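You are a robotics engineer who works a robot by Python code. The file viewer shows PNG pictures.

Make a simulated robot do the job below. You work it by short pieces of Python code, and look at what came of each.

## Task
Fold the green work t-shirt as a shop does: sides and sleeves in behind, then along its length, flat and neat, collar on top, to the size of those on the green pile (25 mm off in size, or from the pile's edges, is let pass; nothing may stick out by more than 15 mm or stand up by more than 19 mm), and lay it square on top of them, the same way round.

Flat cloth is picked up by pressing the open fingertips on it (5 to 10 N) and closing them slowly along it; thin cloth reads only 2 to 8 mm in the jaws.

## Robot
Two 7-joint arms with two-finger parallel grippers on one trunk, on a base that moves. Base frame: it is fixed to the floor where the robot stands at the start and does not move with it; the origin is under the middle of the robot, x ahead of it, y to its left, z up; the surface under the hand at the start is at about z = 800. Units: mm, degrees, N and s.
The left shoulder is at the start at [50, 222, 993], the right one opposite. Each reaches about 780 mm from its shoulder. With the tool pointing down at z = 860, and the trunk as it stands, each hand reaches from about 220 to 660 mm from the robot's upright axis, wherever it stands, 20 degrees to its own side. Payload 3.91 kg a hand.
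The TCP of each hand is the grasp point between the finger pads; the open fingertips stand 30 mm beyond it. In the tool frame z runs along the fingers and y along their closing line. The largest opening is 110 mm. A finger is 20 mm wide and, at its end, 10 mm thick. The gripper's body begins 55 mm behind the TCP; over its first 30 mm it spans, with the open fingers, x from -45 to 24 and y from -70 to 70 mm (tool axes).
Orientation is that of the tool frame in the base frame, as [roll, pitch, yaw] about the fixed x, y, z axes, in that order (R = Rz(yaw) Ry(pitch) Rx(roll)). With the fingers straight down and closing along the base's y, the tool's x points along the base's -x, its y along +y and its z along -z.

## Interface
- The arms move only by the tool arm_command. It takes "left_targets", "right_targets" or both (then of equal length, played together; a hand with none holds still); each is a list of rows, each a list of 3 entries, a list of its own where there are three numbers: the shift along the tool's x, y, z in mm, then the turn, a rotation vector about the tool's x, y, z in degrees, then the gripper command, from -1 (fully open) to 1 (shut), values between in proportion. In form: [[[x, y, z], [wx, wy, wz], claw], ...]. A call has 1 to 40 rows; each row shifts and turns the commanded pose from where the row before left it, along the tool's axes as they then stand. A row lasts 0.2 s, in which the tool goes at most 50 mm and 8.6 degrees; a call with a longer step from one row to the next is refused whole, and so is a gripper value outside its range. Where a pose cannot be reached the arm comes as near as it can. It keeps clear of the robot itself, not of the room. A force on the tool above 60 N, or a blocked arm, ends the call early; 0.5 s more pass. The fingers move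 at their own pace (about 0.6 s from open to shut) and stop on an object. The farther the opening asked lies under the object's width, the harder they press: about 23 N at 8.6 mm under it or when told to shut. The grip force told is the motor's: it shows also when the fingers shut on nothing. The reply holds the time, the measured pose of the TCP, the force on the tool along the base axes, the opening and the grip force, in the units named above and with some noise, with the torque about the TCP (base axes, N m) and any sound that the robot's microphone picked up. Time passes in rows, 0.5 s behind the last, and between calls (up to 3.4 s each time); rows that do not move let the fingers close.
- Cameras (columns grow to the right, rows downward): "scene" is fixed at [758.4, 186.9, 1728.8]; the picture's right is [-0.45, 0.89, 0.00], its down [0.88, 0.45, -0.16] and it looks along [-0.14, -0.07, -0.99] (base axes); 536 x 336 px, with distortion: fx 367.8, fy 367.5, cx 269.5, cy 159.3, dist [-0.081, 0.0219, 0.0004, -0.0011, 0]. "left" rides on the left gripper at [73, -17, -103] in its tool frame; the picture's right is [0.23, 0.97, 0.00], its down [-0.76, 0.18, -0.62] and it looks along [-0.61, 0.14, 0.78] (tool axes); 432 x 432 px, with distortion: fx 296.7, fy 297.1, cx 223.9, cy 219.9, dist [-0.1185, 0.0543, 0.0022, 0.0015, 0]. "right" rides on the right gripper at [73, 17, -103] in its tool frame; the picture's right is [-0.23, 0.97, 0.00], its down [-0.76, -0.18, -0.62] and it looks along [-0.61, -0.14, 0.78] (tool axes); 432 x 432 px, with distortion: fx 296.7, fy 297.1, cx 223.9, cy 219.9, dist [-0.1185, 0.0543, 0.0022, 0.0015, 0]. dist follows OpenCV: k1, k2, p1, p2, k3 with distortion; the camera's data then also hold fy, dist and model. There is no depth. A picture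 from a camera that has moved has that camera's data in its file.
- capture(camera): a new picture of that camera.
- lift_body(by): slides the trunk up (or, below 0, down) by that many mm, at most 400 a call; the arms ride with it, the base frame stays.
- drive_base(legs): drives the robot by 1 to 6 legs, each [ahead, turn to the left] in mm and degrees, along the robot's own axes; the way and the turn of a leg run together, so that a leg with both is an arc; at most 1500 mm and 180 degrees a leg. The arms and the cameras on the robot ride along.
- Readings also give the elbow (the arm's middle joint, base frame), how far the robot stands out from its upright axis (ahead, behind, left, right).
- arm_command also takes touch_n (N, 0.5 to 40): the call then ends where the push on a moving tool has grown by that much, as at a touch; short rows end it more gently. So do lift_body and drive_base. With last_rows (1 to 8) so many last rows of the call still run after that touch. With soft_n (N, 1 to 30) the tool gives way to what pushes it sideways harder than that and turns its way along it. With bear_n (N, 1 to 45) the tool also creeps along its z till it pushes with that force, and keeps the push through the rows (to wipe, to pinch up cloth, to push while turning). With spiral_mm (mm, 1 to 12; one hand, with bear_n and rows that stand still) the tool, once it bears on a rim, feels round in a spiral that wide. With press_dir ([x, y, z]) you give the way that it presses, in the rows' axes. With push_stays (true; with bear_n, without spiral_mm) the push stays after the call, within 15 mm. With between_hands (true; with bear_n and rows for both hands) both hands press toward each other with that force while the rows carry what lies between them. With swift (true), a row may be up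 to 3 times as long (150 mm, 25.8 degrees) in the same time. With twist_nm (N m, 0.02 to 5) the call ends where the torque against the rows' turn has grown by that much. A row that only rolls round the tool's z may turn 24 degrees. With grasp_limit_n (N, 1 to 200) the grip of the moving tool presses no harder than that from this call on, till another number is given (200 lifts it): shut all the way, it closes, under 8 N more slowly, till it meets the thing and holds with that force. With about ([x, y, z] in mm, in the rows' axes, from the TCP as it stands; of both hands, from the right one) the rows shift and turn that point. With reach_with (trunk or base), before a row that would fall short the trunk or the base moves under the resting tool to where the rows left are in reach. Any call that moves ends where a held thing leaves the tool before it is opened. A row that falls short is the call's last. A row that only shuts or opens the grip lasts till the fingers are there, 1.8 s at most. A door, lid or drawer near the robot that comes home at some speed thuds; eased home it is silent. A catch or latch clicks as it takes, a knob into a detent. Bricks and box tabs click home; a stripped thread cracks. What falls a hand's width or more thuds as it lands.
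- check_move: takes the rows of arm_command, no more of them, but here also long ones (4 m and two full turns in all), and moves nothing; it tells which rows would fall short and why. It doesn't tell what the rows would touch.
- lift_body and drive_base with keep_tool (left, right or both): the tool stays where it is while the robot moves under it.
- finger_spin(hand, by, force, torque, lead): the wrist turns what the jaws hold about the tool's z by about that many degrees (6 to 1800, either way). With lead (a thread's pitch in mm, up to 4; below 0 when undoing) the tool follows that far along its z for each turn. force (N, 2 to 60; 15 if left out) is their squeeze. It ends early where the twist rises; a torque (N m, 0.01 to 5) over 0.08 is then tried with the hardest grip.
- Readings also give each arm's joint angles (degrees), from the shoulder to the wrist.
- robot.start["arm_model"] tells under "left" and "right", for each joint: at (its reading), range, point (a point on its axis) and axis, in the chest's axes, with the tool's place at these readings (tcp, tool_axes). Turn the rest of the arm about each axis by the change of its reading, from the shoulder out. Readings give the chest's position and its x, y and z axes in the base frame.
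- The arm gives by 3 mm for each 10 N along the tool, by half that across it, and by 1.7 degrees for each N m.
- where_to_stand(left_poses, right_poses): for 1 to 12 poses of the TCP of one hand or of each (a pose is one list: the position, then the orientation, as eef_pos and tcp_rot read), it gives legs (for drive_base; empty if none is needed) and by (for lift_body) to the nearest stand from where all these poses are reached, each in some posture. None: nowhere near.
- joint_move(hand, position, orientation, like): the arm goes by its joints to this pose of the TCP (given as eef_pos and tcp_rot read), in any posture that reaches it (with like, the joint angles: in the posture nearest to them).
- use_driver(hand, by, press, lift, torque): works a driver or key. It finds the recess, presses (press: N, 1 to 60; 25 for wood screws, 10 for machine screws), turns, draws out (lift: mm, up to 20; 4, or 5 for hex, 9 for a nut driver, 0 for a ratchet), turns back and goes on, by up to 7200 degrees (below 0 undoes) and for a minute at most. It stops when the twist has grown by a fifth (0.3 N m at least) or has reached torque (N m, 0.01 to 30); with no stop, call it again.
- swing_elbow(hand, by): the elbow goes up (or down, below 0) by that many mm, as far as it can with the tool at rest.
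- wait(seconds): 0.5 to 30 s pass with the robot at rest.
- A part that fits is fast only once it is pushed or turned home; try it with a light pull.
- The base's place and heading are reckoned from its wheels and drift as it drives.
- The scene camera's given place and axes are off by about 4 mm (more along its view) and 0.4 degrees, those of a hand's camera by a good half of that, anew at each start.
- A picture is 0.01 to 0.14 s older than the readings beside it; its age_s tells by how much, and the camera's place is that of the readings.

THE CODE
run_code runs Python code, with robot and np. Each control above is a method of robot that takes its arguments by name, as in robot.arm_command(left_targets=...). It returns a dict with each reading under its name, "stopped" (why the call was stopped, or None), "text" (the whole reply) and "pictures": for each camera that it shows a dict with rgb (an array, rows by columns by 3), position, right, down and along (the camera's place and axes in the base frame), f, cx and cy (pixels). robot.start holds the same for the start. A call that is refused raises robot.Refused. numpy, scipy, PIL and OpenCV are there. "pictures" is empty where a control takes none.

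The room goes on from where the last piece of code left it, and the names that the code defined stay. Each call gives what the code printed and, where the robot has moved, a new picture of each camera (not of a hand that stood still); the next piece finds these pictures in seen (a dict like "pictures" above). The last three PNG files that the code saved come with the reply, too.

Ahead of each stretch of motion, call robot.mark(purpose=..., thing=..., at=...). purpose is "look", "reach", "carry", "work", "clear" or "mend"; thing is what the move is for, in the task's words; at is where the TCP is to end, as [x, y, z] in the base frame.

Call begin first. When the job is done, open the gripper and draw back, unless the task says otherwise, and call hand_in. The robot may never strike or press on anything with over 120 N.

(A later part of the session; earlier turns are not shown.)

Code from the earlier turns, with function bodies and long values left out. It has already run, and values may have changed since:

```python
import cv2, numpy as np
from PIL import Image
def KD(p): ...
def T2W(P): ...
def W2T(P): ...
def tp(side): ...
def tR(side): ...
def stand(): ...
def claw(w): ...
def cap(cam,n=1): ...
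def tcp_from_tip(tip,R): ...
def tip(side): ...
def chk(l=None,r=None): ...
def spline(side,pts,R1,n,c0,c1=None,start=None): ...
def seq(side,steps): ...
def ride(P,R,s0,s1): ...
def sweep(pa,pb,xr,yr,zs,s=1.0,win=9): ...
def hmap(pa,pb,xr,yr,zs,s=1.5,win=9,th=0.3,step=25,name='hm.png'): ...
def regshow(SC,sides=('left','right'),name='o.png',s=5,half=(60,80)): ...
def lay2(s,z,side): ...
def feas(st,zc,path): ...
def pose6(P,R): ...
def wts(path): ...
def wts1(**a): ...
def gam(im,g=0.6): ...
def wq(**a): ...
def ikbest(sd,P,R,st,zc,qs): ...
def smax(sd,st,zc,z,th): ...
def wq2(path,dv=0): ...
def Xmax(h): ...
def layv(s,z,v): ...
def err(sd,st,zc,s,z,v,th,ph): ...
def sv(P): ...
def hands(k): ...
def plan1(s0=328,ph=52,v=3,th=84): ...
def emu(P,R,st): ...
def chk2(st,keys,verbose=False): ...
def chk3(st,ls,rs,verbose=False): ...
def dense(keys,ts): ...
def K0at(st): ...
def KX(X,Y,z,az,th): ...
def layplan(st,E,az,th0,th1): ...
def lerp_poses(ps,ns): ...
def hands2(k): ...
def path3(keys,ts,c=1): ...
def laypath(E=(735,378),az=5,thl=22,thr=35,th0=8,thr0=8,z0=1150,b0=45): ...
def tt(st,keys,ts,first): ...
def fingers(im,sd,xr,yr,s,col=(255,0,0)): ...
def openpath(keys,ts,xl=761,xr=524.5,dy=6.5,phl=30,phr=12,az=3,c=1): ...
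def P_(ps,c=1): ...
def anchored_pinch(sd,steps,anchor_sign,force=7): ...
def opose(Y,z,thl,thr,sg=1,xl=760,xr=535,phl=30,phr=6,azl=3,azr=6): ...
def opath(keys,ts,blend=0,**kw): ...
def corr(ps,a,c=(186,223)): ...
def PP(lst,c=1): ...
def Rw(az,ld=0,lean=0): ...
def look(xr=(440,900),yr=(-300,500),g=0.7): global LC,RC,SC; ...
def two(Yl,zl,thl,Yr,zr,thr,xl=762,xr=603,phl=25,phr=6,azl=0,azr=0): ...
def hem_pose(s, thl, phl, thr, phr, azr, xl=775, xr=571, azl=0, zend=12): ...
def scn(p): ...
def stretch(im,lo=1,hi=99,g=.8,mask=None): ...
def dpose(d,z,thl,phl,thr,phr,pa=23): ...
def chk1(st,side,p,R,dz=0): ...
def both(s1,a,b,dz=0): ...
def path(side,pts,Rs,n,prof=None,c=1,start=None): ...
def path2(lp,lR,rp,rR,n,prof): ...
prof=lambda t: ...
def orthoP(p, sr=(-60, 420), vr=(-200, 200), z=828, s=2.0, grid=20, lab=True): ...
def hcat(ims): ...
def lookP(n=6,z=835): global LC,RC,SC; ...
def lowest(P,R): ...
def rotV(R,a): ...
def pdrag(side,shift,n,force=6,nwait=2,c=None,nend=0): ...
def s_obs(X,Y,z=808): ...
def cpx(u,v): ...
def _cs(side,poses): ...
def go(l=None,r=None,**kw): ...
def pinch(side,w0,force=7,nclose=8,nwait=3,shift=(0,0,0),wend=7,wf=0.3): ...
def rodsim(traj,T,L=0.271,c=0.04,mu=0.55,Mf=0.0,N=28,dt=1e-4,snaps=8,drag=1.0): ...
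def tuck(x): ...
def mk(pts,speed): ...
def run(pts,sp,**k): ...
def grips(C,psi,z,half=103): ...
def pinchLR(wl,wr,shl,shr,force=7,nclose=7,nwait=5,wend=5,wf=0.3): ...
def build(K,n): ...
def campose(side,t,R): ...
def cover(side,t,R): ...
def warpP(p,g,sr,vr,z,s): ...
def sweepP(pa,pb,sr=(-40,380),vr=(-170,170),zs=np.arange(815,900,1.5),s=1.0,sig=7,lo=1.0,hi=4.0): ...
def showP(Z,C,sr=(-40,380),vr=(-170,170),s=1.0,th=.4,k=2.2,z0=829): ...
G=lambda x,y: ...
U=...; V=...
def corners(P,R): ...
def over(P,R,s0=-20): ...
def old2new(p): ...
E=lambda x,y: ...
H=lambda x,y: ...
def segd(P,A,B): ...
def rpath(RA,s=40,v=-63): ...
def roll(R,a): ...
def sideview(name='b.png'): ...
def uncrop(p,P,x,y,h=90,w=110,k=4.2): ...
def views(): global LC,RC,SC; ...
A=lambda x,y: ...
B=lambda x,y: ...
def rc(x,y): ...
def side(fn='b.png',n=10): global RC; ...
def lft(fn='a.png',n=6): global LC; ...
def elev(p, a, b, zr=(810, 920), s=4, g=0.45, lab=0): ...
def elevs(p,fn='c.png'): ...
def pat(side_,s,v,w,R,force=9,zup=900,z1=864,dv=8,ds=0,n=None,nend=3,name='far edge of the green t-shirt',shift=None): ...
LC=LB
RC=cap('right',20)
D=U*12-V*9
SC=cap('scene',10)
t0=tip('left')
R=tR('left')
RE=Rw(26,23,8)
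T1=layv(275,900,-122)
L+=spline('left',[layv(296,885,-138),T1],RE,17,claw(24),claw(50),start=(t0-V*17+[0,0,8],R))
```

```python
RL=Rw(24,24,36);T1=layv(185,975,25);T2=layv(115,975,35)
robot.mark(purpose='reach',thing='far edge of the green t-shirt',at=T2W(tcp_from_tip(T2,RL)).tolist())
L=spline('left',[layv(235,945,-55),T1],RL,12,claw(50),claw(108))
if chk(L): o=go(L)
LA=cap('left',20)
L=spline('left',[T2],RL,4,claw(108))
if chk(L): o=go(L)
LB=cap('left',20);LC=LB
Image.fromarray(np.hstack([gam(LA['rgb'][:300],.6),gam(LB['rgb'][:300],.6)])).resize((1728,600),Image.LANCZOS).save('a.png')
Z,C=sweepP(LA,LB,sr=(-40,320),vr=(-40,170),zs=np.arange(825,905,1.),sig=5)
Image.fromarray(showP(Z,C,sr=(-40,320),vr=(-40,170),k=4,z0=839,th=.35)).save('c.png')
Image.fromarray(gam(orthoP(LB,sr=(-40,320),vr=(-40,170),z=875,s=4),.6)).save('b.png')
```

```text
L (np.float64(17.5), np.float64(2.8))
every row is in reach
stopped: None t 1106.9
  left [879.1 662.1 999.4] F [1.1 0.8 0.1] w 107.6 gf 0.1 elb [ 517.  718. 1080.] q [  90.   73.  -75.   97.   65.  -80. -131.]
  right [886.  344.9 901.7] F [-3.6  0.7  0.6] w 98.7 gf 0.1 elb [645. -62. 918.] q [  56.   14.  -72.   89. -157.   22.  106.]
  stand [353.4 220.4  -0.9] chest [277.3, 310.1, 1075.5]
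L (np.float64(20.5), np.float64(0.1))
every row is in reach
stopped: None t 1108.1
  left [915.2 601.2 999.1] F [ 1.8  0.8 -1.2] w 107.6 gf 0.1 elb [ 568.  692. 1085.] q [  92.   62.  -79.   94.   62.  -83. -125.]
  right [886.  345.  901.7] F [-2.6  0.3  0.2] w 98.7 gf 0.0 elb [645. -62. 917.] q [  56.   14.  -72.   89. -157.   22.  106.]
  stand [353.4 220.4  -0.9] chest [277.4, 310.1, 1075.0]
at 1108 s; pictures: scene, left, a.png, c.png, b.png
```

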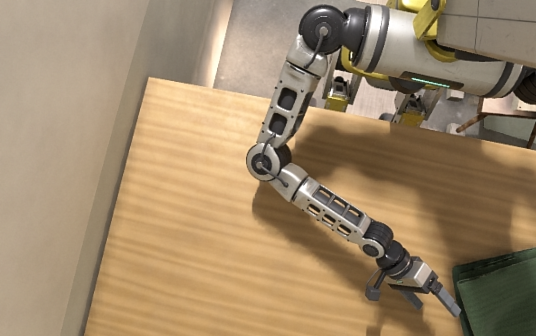

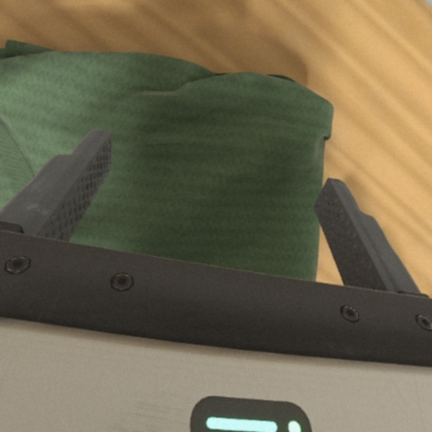

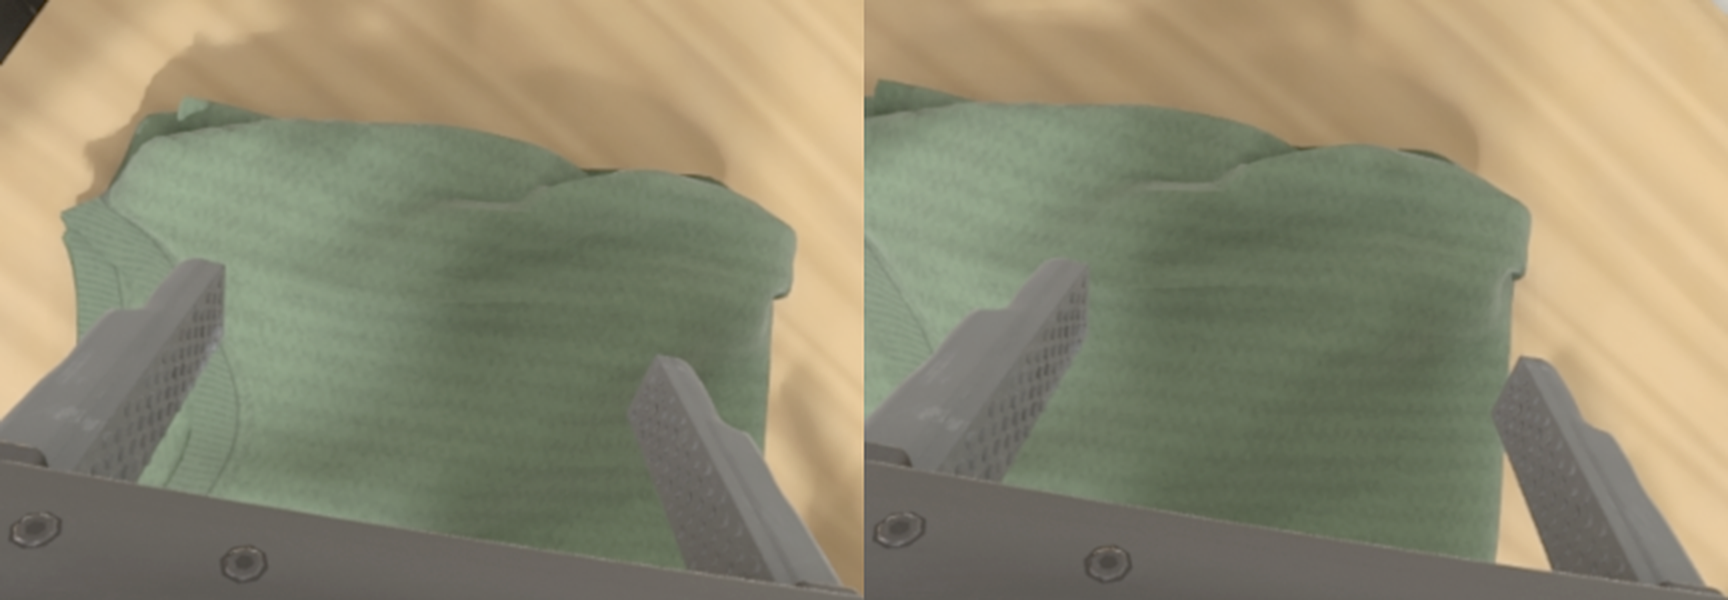

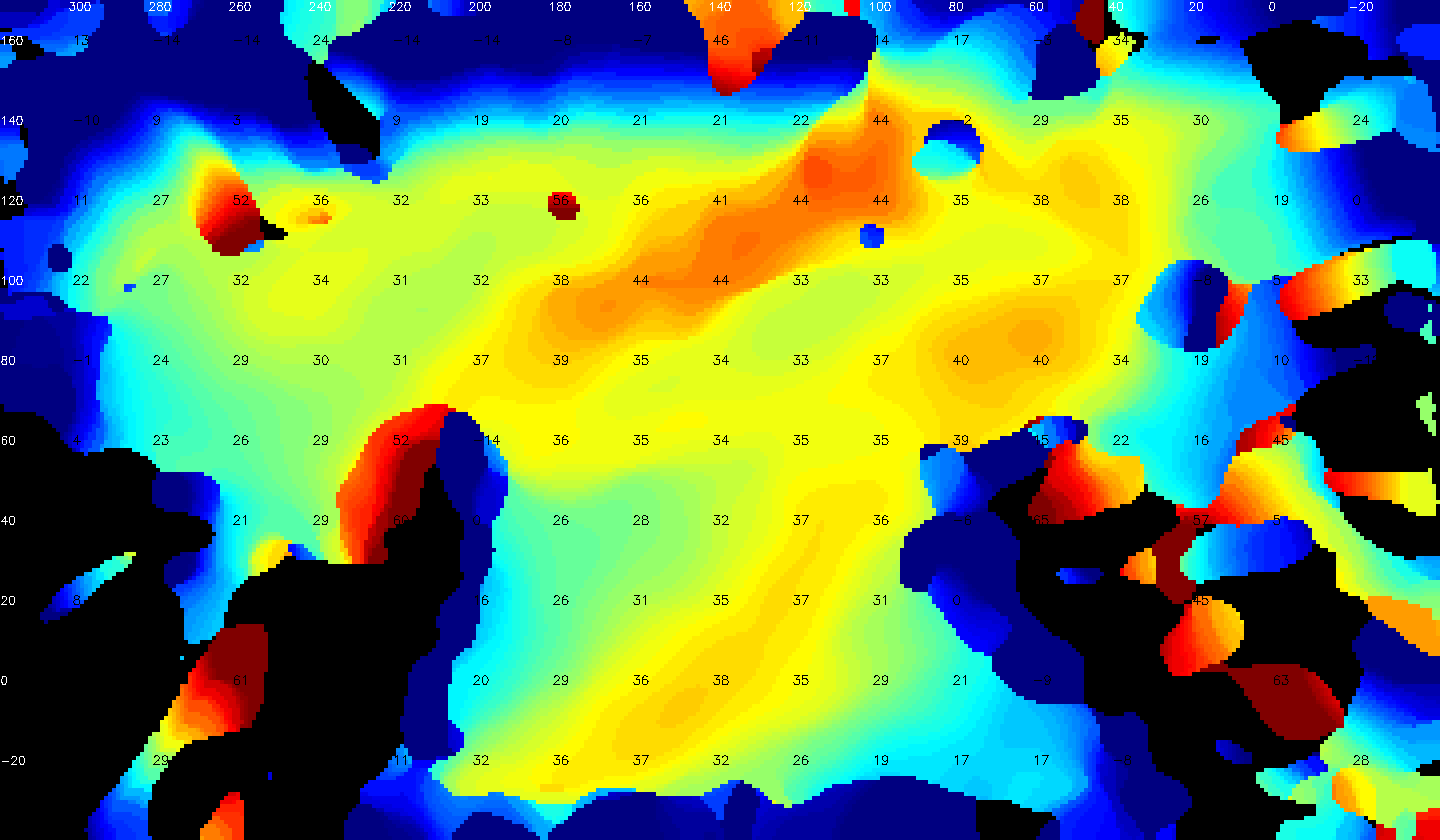

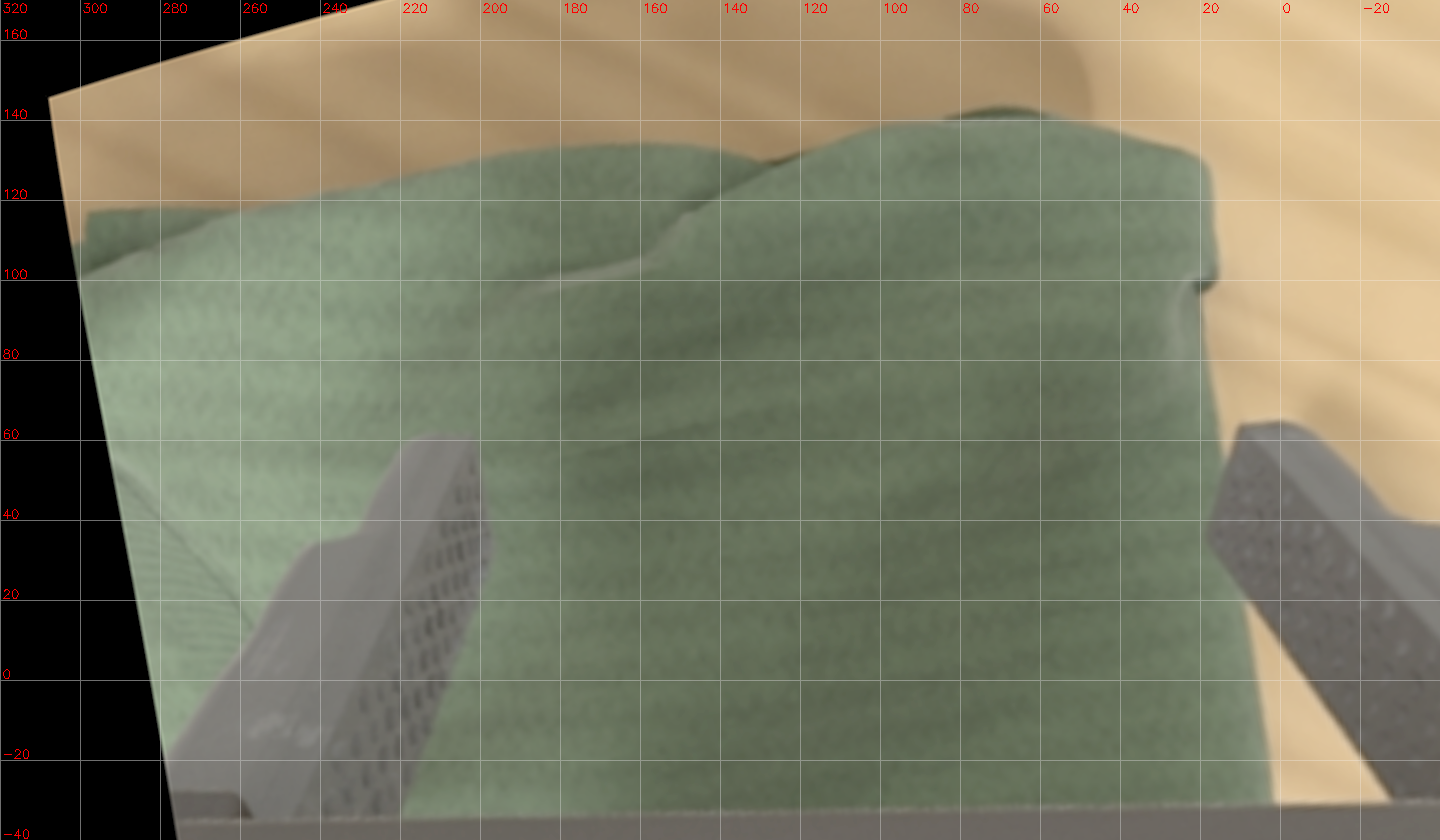

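```python
RD=Rw(134,23,0);NV=0.36*U+0.933*V
C0=layv(103,0,25)
print(chk1(stand(),'left',C0+[0,0,850],RD),sv(C0+59*NV),sv(C0-59*NV))
T1=C0+[0,0,866]
robot.mark(purpose='reach',thing='pleat of the green t-shirt',at=T2W(tcp_from_tip(T1,RD)).tolist())
L=spline('left',[layv(108,925,28),layv(104,888,25),T1],RD,24,claw(108))
if chk(L):
    o=go(L)
    o=pdrag('left',np.zeros(3),1,force=6,nwait=5,c=claw(108),nend=1);print(sv(tip('left')),o['left_moment'])
side();lft()
```

```text
(0, '') [124.24   80.047   0.   ] [ 81.76  -30.047   0.   ]
L (np.float64(5.2), np.float64(5.7))
every row is in reach
stopped: None t 1113.3
  left [927.2 592.7 896.1] F [0.1 0.2 1.6] w 107.6 gf 0.1 elb [ 643.  621. 1047.] q [ 81.  41. -68.  53.  74. -99. -36.]
  right [886.2 344.9 901.6] F [-3.8  0.9  0.3] w 98.7 gf 0.1 elb [645. -62. 918.] q [  56.   14.  -72.   89. -157.   22.  106.]
  stand [353.5 220.3  -0.9] chest [277.4, 310.1, 1075.8]
stopped: None t 1115.0
  left [927.1 593.3 888. ] F [1.2 0.4 1.3] w 107.6 gf 0.1 elb [ 643.  621. 1044.] q [ 80.  42. -68.  53.  74. -98. -36.]
  right [886.2 344.9 901.6] F [-3.8  1.1  0.3] w 98.7 gf 0.0 elb [645. -62. 918.] q [  56.   14.  -72.   89. -157.   22.  106.]
  stand [353.5 220.3  -0.9] chest [277.5, 310.1, 1075.8]
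[103.4490824   24.97150522 858.00091384] [-0.03, 0.1, 0.21]
at 1115 s; pictures: scene, left, b.png, a.png
```

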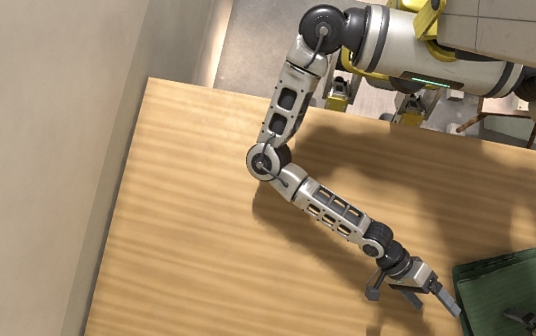

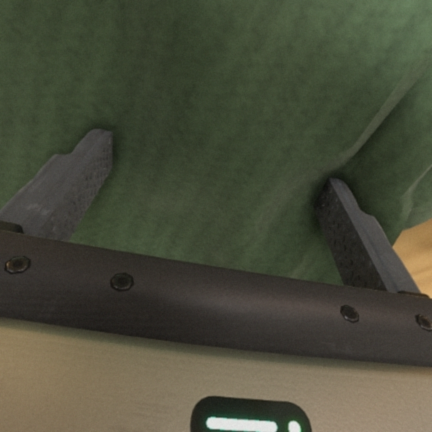

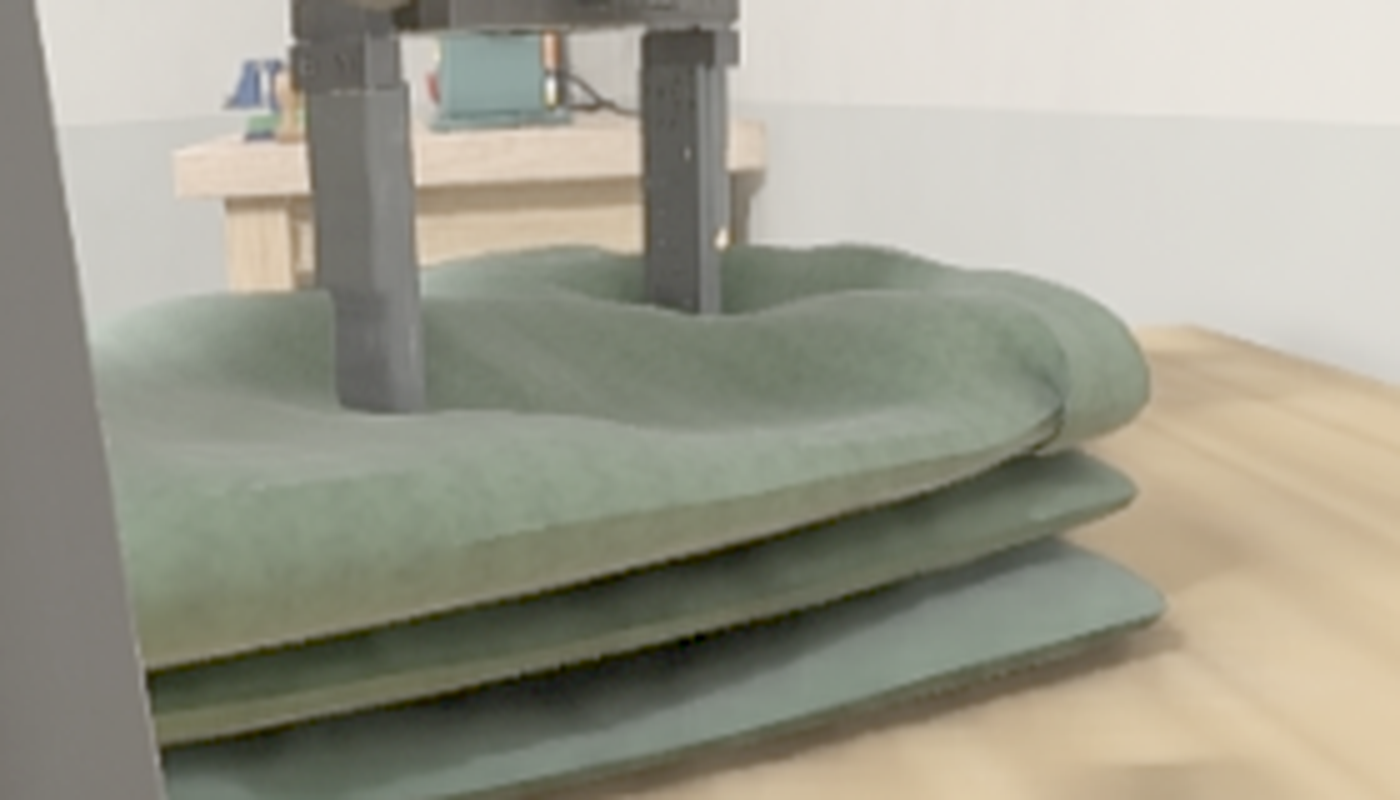

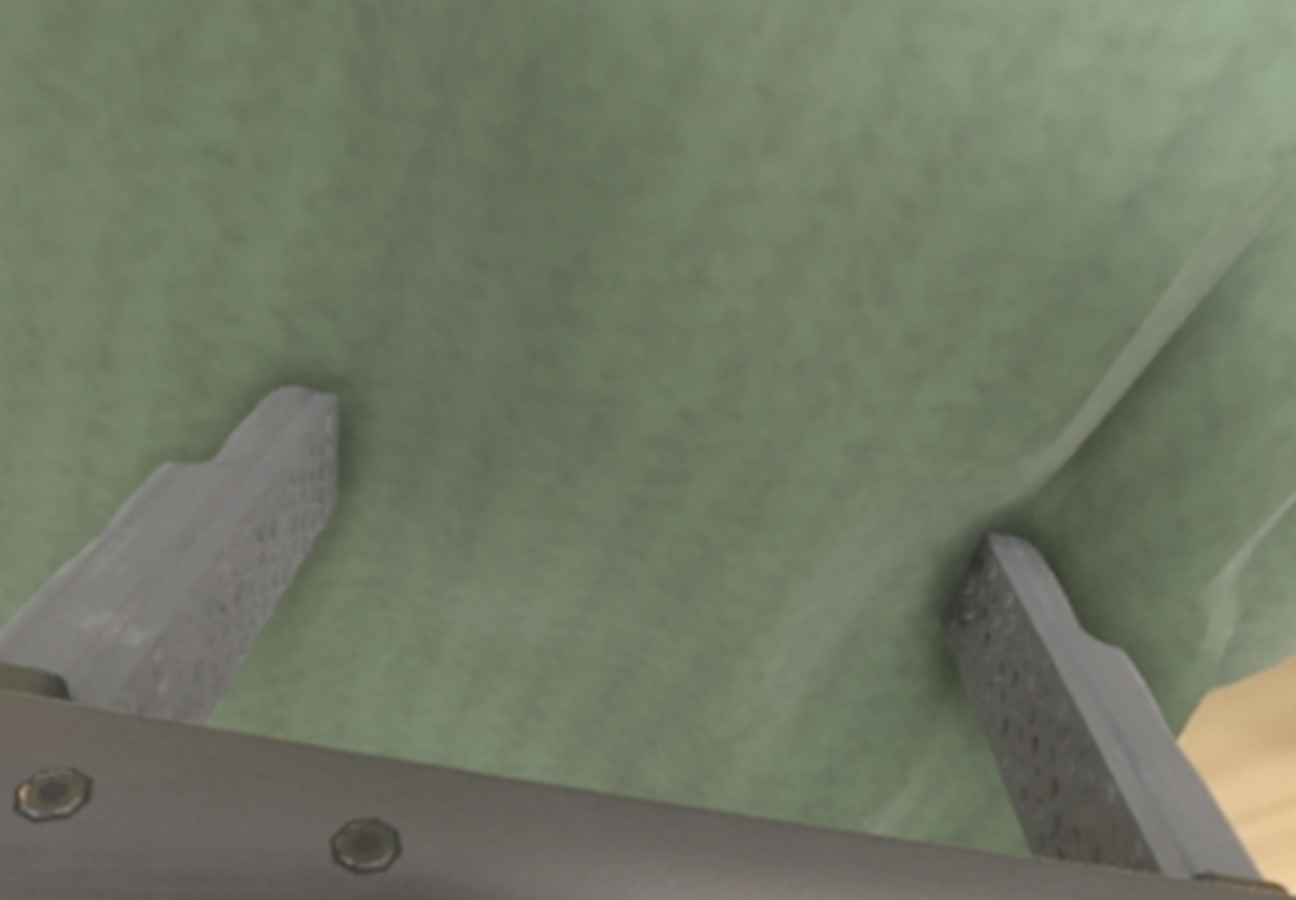

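```python
robot.mark(purpose='work',thing='pleat of the green t-shirt',at=T2W(tp('left')-NV*18-[0,0,8]).tolist())
o=pdrag('left',-NV*18,9,force=6,nwait=6,c=claw(108),nend=1);print(sv(tip('left')),o['left_moment'])
side();lft()
```

```text
stopped: None t 1118.5
  left [915.1 581.2 878. ] F [6.  2.3 6.1] w 107.2 gf 0.0 elb [ 633.  631. 1035.] q [ 78.  44. -67.  60.  75. -98. -32.]
  right [886.1 344.9 901.7] F [-3.8  0.9  0.4] w 98.7 gf 0.1 elb [645. -62. 918.] q [  56.   14.  -72.   89. -157.   22.  106.]
  stand [353.5 220.3  -0.9] chest [277.3, 310.0, 1075.8]
[ 96.94780225   9.21438553 848.000594  ] [0.02, 0.58, 0.07]
at 1119 s; pictures: scene, left, b.png, a.png
```

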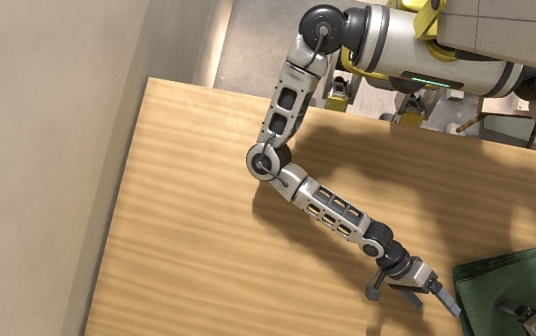

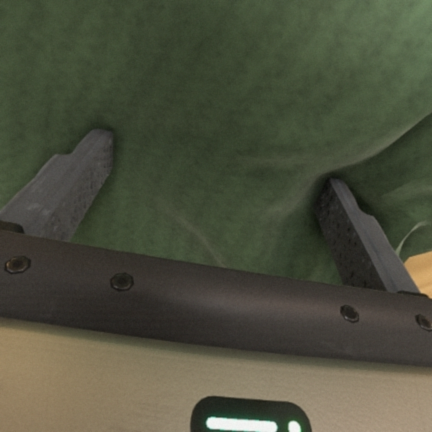

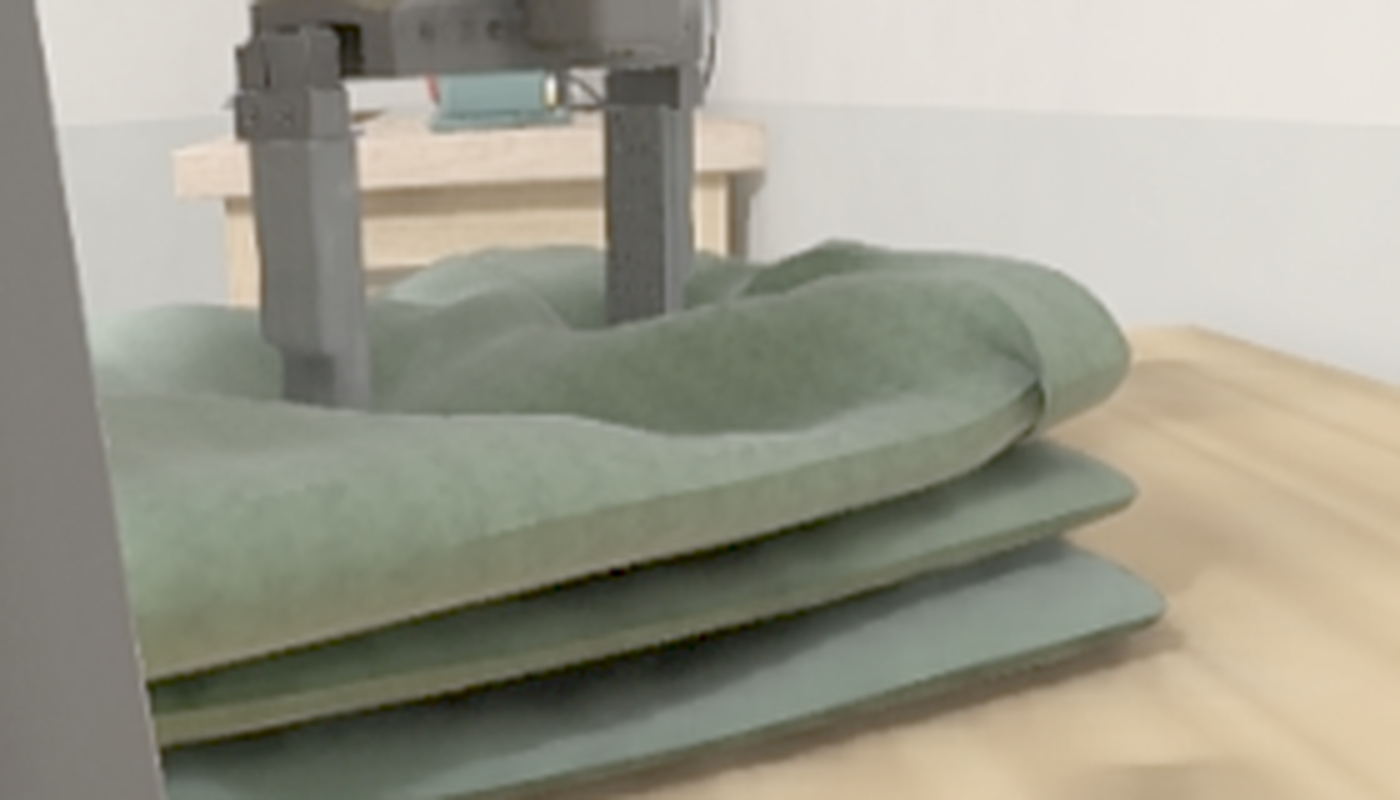

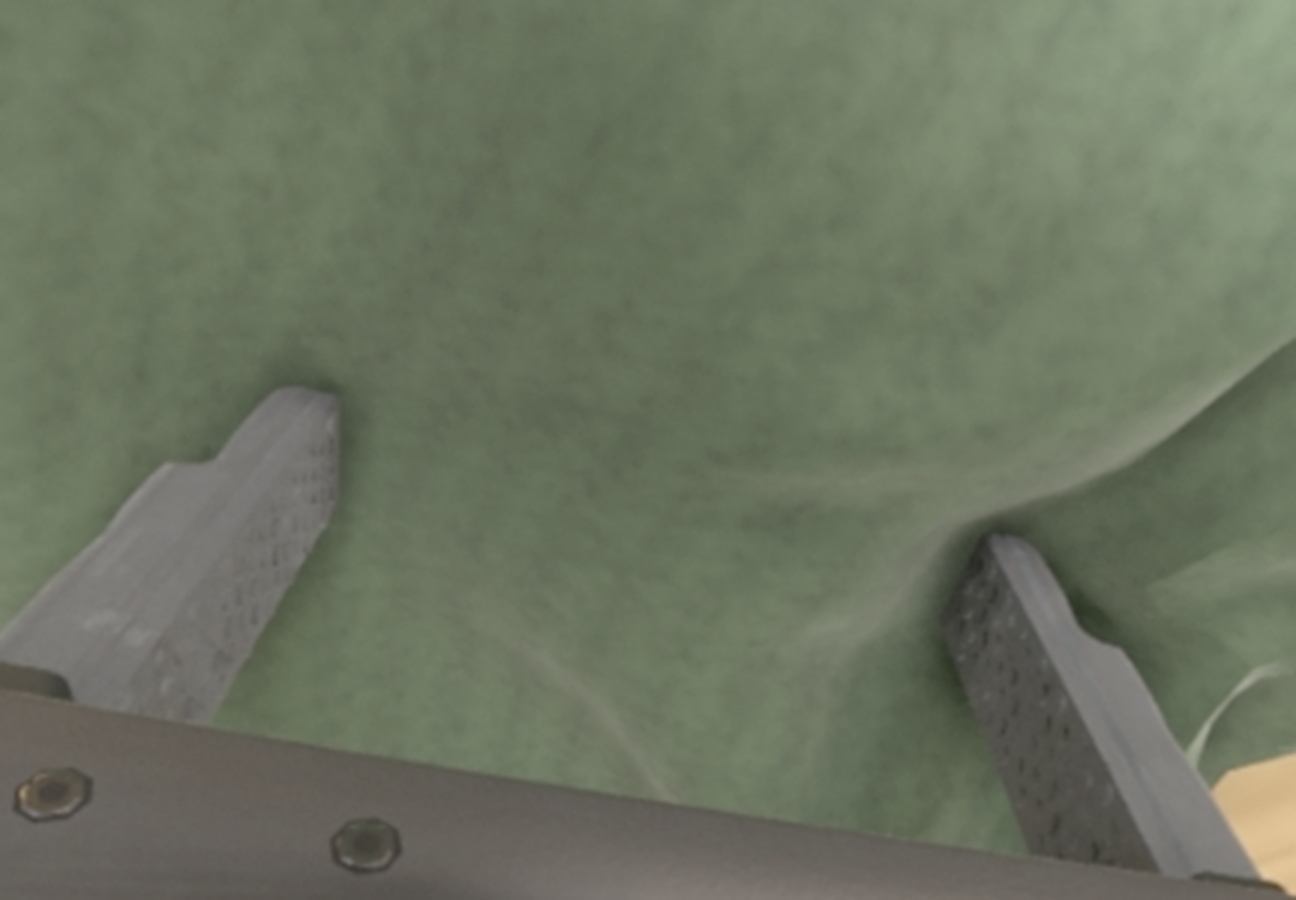

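```python
RL=Rw(24,24,36);T1=layv(105,975,30);T2=layv(170,965,45)
robot.mark(purpose='reach',thing='far edge of the green t-shirt',at=T2W(tcp_from_tip(T2,RL)).tolist())
R0=tR('left');t0=tip('left')
L=[(tp('left')+[0,0,dz],R0,claw(108)) for dz in(12,30)]
L+=spline('left',[layv(99,925,15),T1],RL,23,claw(108),start=(t0+[0,0,30],R0))
if chk(L): o=go(L)
LA=cap('left',20)
L=spline('left',[T2],RL,4,claw(108))
if chk(L): o=go(L)
LB=cap('left',20);LC=LB
def hmap(LA,LB,sr=(-40,320),vr=(-40,170),k=4):
    Z,C=sweepP(LA,LB,sr=sr,vr=vr,zs=np.arange(825,905,1.),sig=5)
    Image.fromarray(showP(Z,C,sr=sr,vr=vr,k=k,z0=839,th=.35)).save('c.png');return Z,C
Z,C=hmap(LA,LB)
Image.fromarray(gam(orthoP(LB,sr=(-40,340),vr=(-40,170),z=872,s=4),.6)).save('a.png');side()
```

```text
L (np.float64(18.0), np.float64(5.93))
every row is in reach
stopped: None t 1124.8
  left [914.4 589.9 996.7] F [ 2.4 -1.6 -0.4] w 107.6 gf 0.1 elb [ 573.  689. 1079.] q [  89.   61.  -75.   95.   61.  -85. -123.]
  right [886.2 344.9 901.6] F [-3.9  0.9  0.1] w 98.7 gf 0.1 elb [645. -62. 918.] q [  56.   14.  -72.   89. -157.   22.  106.]
  stand [353.4 220.4  -0.9] chest [277.5, 310.1, 1076.2]
L (np.float64(19.2), np.float64(0.1))
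every row is in reach
stopped: None t 1126.0
  left [903.  655.4 988.9] F [ 0.7 -0.2  0.6] w 107.6 gf 0.0 elb [ 538.  709. 1075.] q [  87.   68.  -74.   93.   62.  -79. -132.]
  right [886.2 344.9 901.6] F [-4.1  0.9  0.1] w 98.7 gf 0.1 elb [645. -62. 918.] q [  56.   14.  -72.   89. -157.   22.  106.]
  stand [353.4 220.4  -0.9] chest [277.4, 310.2, 1076.2]
at 1126 s; pictures: scene, left, c.png, a.png, b.png
```

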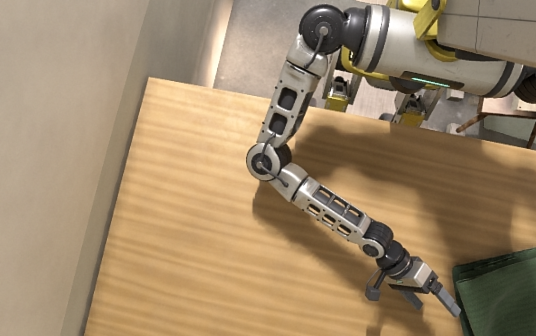

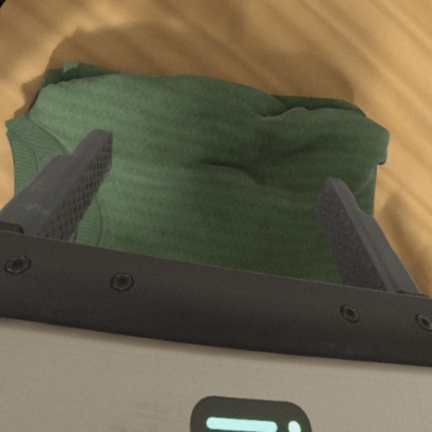

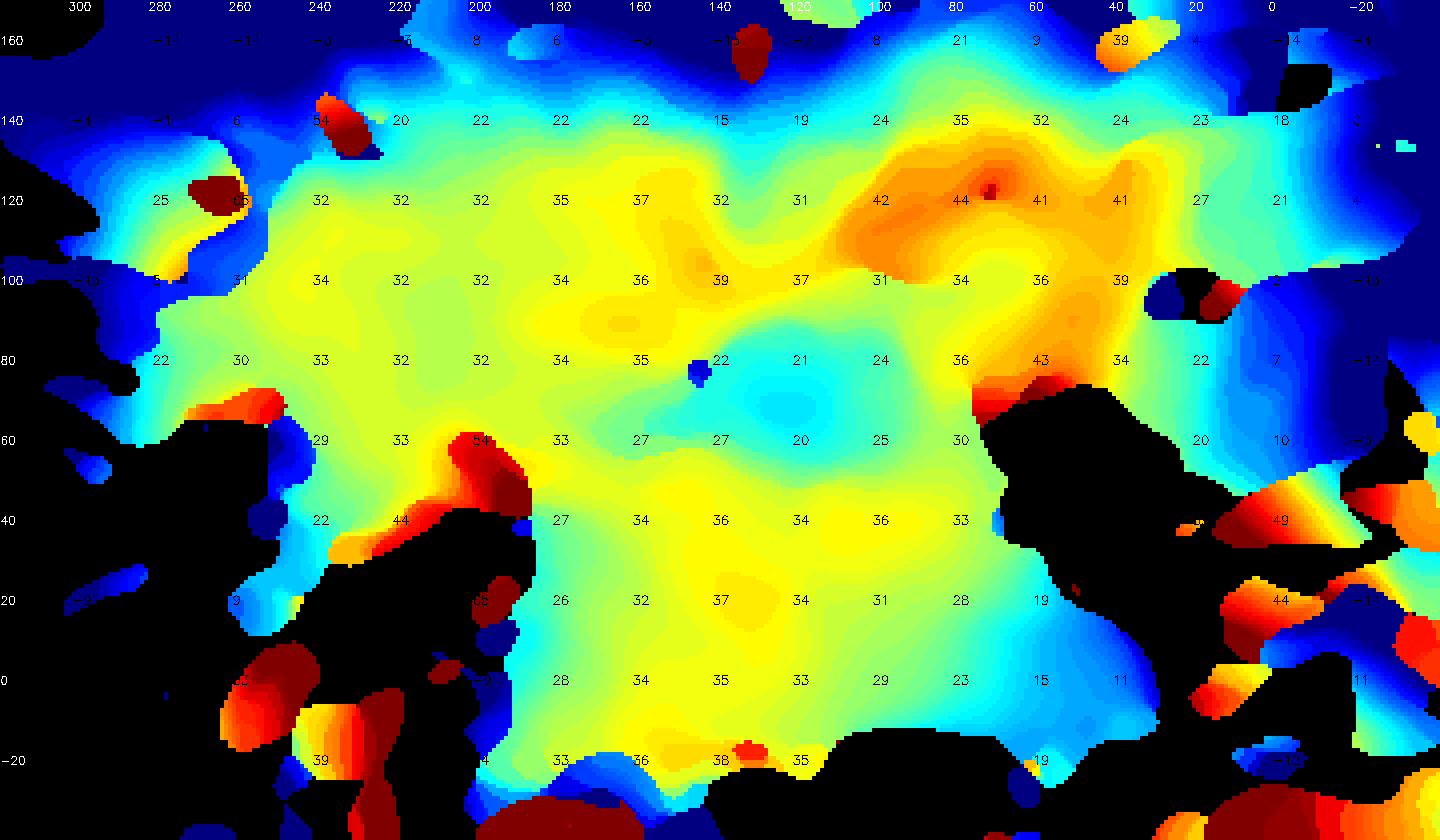

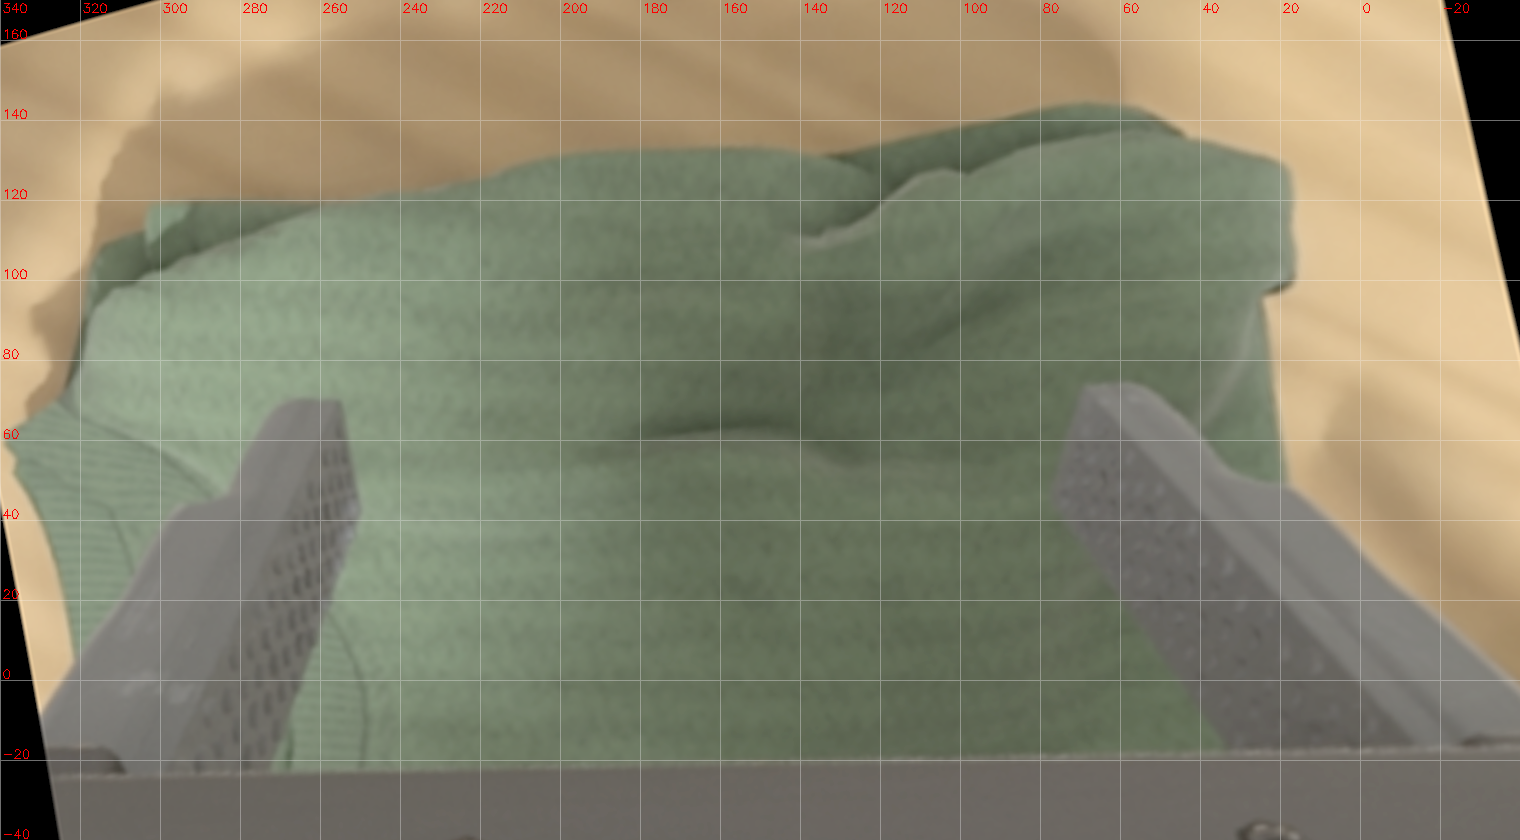

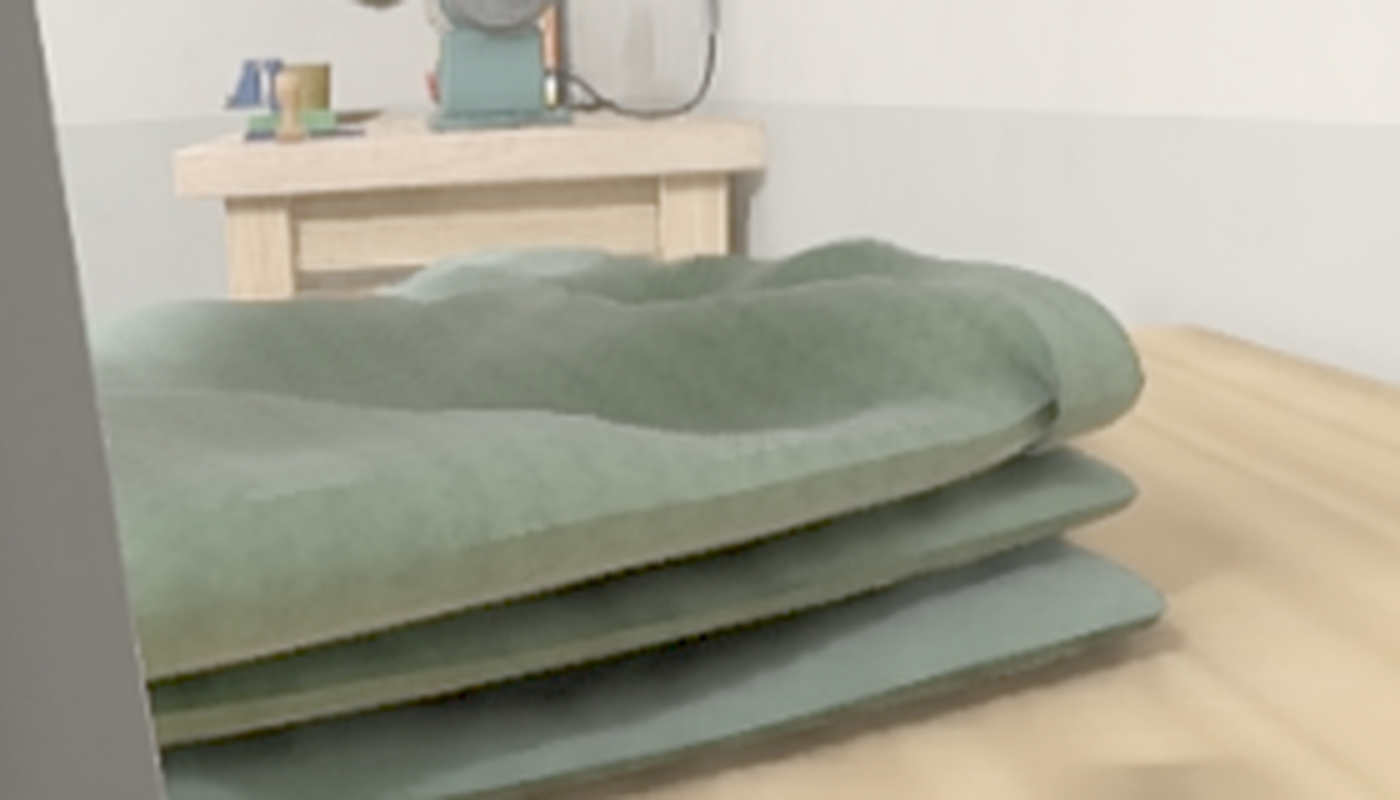

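```python
RF=Rw(113,23,0);T1=layv(4,858,-98)
robot.mark(purpose='reach',thing='cross fold of the green t-shirt',at=T2W(tcp_from_tip(T1,RF)).tolist())
L=spline('left',[layv(70,930,-45),layv(14,885,-94),T1],RF,22,claw(108),claw(16))
if chk(L):
    o=go(L)
    o=pdrag('left',np.zeros(3),1,force=5,nwait=7,c=claw(16),nend=1);print(sv(tip('left')))
side();lft();SC0=cap('scene',10);RC0=RC;LC0=LC
Image.fromarray(gam(orthoP(LC,sr=(-50,140),vr=(-170,0),z=845,s=5,grid=10),.6)).save('c.png')
```

```text
L (np.float64(14.0), np.float64(5.16))
every row is in reach
stopped: None t 1130.7
  left [853.7 452.8 888.9] F [-0.9  0.9  0.1] w 16.0 gf 0.2 elb [ 633.  630. 1028.] q [  76.   44.  -69.   88.   80. -101.  -24.]
  right [886.2 344.9 901.6] F [-5.   0.6 -0.3] w 98.7 gf 0.0 elb [645. -62. 918.] q [  56.   14.  -72.   89. -157.   22.  106.]
  stand [353.5 220.3  -0.9] chest [277.5, 310.0, 1075.8]
stopped: None t 1132.8
  left [853.8 452.7 879.2] F [0.8 0.3 3.4] w 16.0 gf 0.0 elb [ 631.  631. 1024.] q [  75.   44.  -69.   88.   79. -100.  -24.]
  right [886.  344.8 901.7] F [-4.8  0.8 -0.4] w 98.7 gf 0.1 elb [645. -62. 918.] q [  56.   14.  -72.   89. -157.   22.  106.]
  stand [353.4 220.4  -0.9] chest [277.2, 309.9, 1075.8]
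[  2.58210003 -97.68723032 849.20004569]
at 1134 s; pictures: scene, left, b.png, a.png, c.png
```

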